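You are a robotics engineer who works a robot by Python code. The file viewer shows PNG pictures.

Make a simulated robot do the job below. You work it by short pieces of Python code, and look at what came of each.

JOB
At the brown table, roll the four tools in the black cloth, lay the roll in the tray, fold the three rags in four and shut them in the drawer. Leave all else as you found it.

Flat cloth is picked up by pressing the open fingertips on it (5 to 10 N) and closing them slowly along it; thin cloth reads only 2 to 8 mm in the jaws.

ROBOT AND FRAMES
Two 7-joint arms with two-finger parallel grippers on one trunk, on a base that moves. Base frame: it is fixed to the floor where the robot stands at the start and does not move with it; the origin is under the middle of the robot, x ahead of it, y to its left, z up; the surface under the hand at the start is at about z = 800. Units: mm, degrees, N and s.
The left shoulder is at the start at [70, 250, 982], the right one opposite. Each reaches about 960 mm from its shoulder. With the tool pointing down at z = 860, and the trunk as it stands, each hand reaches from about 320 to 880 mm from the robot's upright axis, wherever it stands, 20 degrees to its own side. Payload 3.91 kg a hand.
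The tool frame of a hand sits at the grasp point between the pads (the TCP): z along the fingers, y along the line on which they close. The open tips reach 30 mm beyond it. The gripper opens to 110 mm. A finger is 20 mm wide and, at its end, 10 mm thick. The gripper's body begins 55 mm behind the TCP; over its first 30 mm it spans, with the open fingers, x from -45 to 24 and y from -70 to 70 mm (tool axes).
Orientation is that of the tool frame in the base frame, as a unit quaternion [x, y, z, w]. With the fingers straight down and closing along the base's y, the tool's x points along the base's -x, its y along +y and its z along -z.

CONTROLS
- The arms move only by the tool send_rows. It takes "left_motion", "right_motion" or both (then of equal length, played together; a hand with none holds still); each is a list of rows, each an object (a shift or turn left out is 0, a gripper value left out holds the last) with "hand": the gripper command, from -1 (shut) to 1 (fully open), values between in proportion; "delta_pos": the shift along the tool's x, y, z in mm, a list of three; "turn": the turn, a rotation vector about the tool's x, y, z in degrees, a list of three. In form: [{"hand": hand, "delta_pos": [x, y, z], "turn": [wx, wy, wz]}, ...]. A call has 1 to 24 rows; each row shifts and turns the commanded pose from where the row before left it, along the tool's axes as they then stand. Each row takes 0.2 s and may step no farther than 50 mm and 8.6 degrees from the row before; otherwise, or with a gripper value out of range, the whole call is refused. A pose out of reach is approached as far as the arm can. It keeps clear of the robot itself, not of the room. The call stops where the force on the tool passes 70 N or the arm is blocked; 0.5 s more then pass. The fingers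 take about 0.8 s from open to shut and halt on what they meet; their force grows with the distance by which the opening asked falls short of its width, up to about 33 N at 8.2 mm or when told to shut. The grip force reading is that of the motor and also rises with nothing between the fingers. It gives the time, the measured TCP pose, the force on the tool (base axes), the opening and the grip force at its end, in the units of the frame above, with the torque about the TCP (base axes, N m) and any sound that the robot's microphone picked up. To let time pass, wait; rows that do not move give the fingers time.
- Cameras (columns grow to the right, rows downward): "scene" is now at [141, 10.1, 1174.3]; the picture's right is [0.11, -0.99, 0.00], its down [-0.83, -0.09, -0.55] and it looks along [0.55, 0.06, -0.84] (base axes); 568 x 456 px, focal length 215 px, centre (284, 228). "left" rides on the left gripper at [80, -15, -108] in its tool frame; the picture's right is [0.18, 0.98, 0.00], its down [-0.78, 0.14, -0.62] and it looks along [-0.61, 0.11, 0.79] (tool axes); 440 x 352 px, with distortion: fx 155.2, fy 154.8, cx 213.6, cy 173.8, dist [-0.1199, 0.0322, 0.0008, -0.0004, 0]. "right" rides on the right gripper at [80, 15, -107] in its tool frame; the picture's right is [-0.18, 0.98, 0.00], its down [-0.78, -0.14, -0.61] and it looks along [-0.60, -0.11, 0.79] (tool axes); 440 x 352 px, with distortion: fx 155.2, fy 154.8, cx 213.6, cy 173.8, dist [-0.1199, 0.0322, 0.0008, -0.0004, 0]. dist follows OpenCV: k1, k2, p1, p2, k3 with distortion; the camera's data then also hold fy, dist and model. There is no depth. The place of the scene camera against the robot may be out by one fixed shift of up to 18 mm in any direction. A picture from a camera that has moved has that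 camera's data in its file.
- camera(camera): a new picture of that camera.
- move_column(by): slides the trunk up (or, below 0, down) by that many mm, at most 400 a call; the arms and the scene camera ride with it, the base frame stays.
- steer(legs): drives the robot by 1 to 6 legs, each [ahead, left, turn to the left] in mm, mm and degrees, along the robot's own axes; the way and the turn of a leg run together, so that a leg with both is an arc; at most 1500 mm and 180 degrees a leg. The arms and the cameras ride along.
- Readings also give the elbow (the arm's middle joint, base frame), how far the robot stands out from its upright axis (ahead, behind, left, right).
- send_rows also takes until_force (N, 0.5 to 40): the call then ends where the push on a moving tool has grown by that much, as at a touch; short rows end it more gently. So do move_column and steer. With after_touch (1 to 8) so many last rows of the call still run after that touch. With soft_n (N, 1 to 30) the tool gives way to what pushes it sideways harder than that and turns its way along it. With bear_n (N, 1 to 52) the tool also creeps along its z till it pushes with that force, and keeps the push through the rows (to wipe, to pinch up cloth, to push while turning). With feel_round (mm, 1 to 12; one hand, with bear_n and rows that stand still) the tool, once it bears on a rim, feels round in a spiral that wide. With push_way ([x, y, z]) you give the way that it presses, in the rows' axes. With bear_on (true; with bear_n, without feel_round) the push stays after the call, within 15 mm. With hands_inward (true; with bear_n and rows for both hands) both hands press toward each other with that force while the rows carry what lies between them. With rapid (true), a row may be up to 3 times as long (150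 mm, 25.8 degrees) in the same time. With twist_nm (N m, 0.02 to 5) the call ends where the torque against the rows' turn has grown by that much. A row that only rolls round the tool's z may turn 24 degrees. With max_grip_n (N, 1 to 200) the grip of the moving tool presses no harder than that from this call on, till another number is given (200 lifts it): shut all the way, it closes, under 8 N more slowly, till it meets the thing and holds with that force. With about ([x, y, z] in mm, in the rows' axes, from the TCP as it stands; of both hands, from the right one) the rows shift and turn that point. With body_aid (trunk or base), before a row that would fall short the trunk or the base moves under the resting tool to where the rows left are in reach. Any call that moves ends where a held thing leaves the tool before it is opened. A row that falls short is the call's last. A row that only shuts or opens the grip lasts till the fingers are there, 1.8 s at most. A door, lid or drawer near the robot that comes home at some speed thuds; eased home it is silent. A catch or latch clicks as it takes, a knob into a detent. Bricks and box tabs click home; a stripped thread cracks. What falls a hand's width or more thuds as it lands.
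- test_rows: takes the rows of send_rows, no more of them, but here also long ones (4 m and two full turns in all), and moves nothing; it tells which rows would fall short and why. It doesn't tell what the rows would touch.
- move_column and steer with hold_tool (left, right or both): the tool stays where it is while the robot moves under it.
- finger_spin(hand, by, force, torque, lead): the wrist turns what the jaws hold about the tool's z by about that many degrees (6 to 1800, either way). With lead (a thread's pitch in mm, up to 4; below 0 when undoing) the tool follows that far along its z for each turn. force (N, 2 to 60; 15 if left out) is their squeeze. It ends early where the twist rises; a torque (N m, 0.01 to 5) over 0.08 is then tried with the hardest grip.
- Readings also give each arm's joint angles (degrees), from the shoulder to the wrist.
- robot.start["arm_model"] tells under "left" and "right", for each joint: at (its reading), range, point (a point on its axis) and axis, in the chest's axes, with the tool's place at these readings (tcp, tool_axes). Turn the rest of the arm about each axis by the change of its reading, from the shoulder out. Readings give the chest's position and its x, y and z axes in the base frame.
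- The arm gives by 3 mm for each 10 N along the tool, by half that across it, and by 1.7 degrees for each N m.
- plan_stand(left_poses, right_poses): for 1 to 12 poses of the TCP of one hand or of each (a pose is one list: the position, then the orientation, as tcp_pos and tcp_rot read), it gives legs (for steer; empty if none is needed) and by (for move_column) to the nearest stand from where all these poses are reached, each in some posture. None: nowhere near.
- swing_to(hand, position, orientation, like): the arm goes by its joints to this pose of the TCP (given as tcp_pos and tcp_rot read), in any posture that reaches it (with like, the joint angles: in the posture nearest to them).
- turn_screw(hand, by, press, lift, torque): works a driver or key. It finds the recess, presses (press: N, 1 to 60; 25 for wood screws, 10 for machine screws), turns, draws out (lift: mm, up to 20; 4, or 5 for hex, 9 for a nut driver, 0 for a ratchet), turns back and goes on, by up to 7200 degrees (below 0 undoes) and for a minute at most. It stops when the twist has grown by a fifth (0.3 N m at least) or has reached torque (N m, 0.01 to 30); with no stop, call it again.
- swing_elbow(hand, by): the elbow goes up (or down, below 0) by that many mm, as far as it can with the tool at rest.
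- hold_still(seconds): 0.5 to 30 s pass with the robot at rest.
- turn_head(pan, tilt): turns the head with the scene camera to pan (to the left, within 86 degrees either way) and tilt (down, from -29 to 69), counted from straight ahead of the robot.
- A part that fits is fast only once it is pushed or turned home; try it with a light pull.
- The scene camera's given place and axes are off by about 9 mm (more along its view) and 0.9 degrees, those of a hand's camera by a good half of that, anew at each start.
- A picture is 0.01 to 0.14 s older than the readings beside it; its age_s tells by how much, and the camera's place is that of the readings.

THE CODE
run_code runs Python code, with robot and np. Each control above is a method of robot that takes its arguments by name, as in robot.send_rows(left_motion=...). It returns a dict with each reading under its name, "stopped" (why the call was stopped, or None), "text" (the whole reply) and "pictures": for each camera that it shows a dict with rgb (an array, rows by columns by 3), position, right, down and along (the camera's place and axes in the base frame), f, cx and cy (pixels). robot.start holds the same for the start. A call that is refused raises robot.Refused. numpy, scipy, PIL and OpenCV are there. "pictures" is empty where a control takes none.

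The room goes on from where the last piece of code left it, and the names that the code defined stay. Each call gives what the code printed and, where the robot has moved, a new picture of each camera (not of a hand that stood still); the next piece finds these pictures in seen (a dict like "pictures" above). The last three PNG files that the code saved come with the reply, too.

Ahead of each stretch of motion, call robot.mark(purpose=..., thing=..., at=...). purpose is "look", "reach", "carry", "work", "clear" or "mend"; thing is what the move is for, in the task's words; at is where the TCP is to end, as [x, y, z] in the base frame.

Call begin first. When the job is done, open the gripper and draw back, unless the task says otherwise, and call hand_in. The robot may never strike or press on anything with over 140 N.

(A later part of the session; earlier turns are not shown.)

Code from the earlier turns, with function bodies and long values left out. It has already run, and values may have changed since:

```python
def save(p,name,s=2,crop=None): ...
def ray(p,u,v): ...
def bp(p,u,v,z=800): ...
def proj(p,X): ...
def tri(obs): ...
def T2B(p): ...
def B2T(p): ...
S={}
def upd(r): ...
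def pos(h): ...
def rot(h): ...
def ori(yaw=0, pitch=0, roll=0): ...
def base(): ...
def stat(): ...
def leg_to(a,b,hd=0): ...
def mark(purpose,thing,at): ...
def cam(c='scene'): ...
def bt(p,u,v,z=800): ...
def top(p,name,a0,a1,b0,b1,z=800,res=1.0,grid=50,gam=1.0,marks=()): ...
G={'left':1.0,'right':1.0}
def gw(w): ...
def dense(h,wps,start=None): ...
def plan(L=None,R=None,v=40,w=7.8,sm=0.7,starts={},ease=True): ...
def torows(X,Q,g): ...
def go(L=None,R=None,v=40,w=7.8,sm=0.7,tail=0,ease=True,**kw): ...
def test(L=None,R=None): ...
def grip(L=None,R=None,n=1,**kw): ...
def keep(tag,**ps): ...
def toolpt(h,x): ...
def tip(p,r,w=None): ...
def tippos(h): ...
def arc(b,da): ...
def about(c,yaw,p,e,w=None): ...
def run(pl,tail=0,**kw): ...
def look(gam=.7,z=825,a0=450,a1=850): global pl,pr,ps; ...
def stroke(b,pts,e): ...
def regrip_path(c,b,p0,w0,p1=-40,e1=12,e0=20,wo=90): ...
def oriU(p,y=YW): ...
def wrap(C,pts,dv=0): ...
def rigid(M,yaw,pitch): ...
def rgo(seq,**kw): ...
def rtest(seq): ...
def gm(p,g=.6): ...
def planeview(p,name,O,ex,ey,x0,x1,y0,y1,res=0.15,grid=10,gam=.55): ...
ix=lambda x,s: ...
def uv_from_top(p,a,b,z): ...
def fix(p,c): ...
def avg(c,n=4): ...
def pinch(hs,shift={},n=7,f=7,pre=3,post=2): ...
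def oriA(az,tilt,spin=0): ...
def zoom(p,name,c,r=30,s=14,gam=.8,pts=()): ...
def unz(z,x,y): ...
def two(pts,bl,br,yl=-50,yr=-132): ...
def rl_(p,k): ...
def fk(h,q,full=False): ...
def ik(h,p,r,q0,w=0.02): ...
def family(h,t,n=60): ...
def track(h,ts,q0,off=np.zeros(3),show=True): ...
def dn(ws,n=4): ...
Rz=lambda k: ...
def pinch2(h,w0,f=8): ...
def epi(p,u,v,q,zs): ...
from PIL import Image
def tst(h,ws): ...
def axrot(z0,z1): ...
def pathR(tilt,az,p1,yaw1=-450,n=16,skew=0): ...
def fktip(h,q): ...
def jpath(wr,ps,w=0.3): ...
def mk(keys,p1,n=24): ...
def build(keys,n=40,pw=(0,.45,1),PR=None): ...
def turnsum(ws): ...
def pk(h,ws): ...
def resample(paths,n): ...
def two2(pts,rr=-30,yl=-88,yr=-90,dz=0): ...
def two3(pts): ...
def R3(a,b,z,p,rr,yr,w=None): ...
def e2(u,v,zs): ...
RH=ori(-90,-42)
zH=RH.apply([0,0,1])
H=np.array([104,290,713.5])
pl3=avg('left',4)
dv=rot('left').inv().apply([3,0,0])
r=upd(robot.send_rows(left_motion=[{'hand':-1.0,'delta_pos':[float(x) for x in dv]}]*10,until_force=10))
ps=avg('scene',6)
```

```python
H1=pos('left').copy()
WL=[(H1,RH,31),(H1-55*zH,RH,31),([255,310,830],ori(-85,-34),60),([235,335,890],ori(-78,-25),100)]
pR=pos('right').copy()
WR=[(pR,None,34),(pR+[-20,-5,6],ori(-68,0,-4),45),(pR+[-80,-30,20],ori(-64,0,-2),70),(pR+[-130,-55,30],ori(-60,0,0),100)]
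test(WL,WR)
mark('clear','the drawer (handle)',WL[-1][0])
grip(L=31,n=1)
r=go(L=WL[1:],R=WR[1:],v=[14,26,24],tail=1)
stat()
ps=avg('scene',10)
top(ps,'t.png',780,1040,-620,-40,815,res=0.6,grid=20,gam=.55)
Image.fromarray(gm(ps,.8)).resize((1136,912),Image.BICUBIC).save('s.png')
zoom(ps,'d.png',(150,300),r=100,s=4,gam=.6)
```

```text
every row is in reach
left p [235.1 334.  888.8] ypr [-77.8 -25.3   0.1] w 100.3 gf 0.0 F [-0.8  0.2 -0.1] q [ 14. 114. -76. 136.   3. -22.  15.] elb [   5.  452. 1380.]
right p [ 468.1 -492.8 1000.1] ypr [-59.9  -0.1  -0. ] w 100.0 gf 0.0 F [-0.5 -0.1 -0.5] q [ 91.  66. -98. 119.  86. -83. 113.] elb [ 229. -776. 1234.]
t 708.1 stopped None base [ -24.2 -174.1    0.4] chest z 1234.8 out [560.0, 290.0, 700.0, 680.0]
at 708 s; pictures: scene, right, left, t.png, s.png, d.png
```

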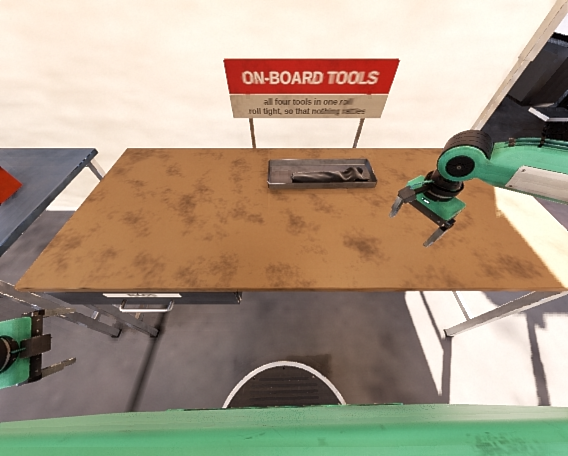

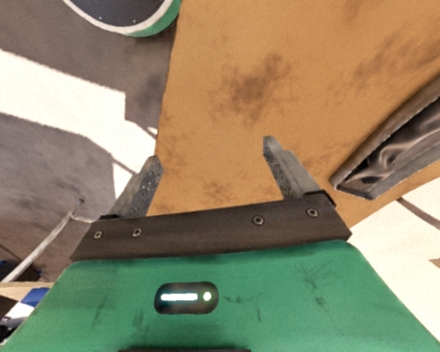

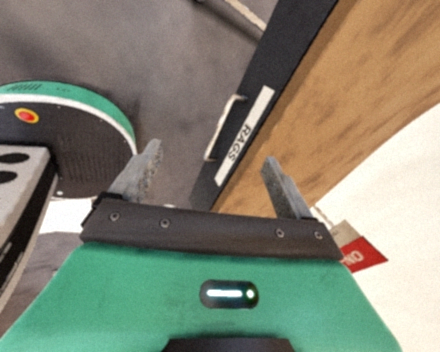

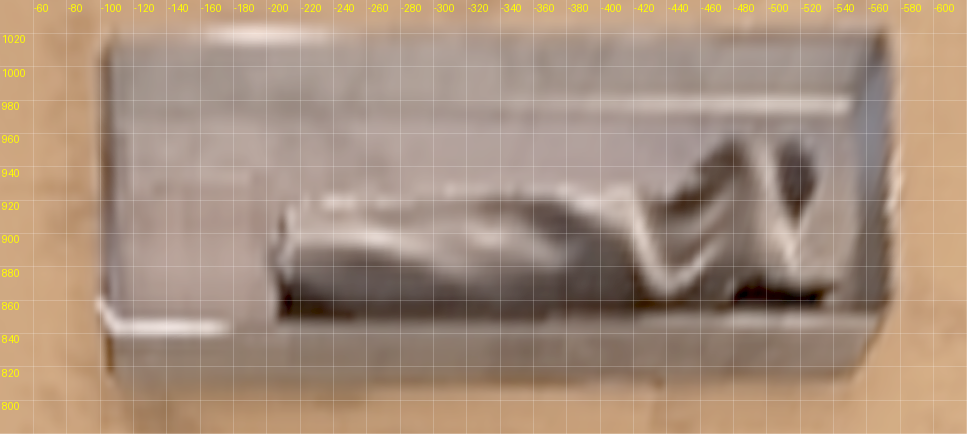

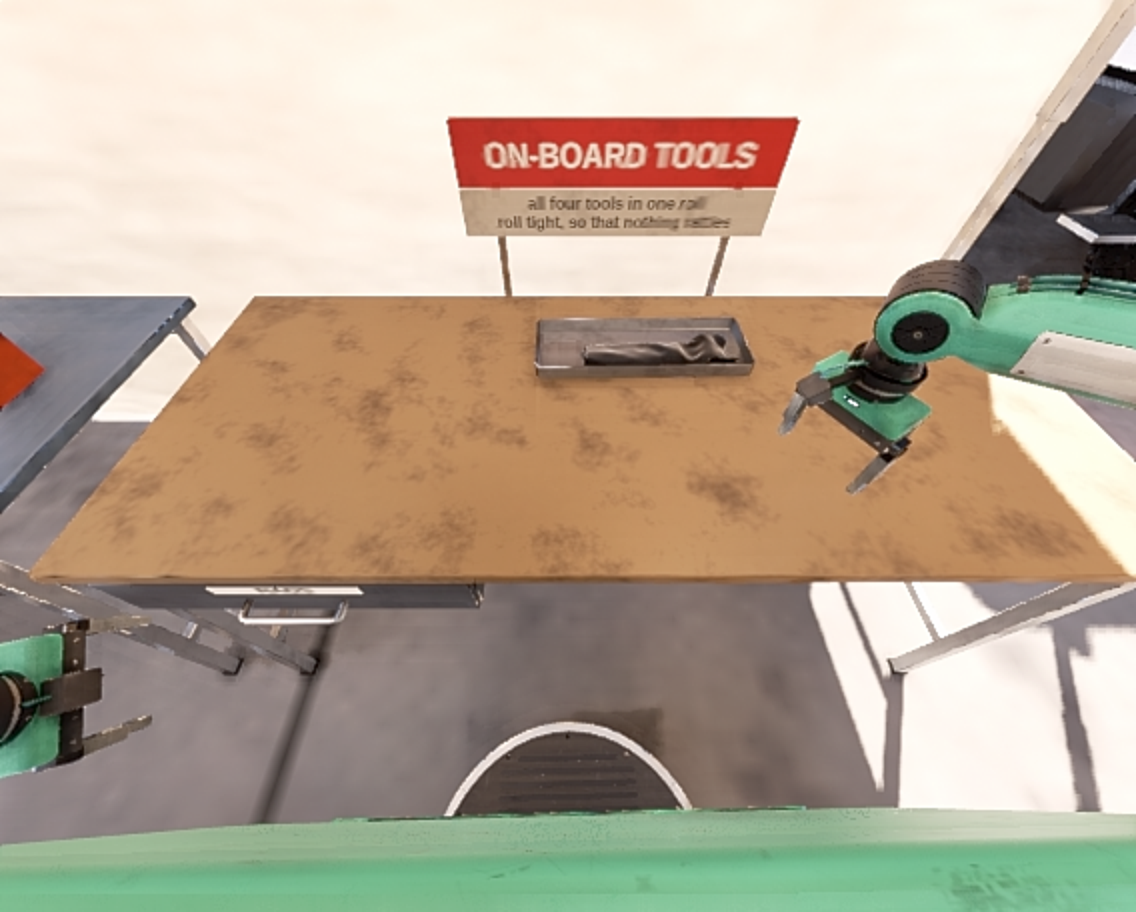

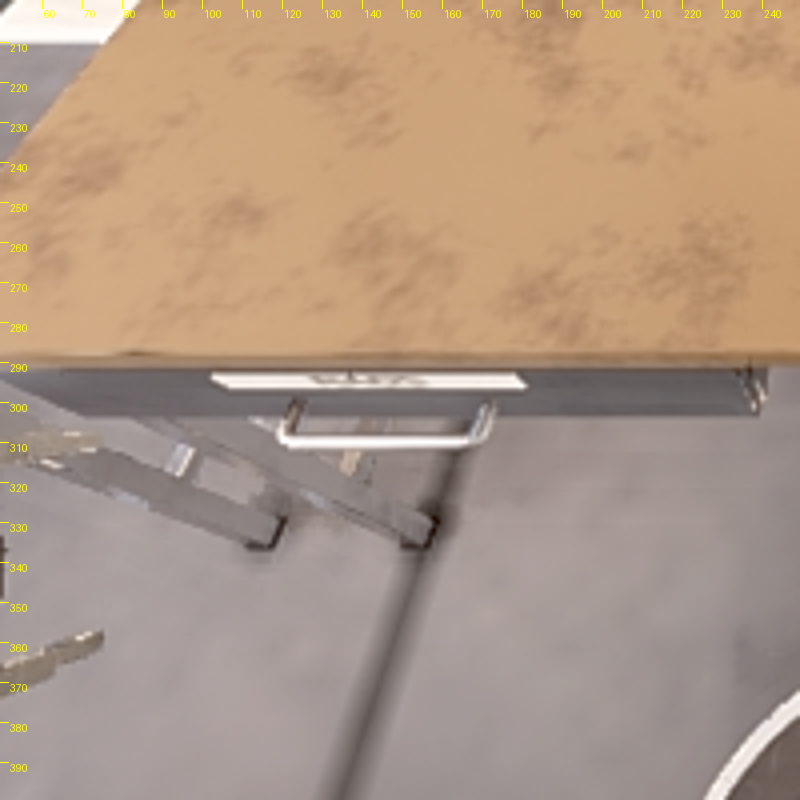

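Request:
hand_in()

```text
Handed in.
```

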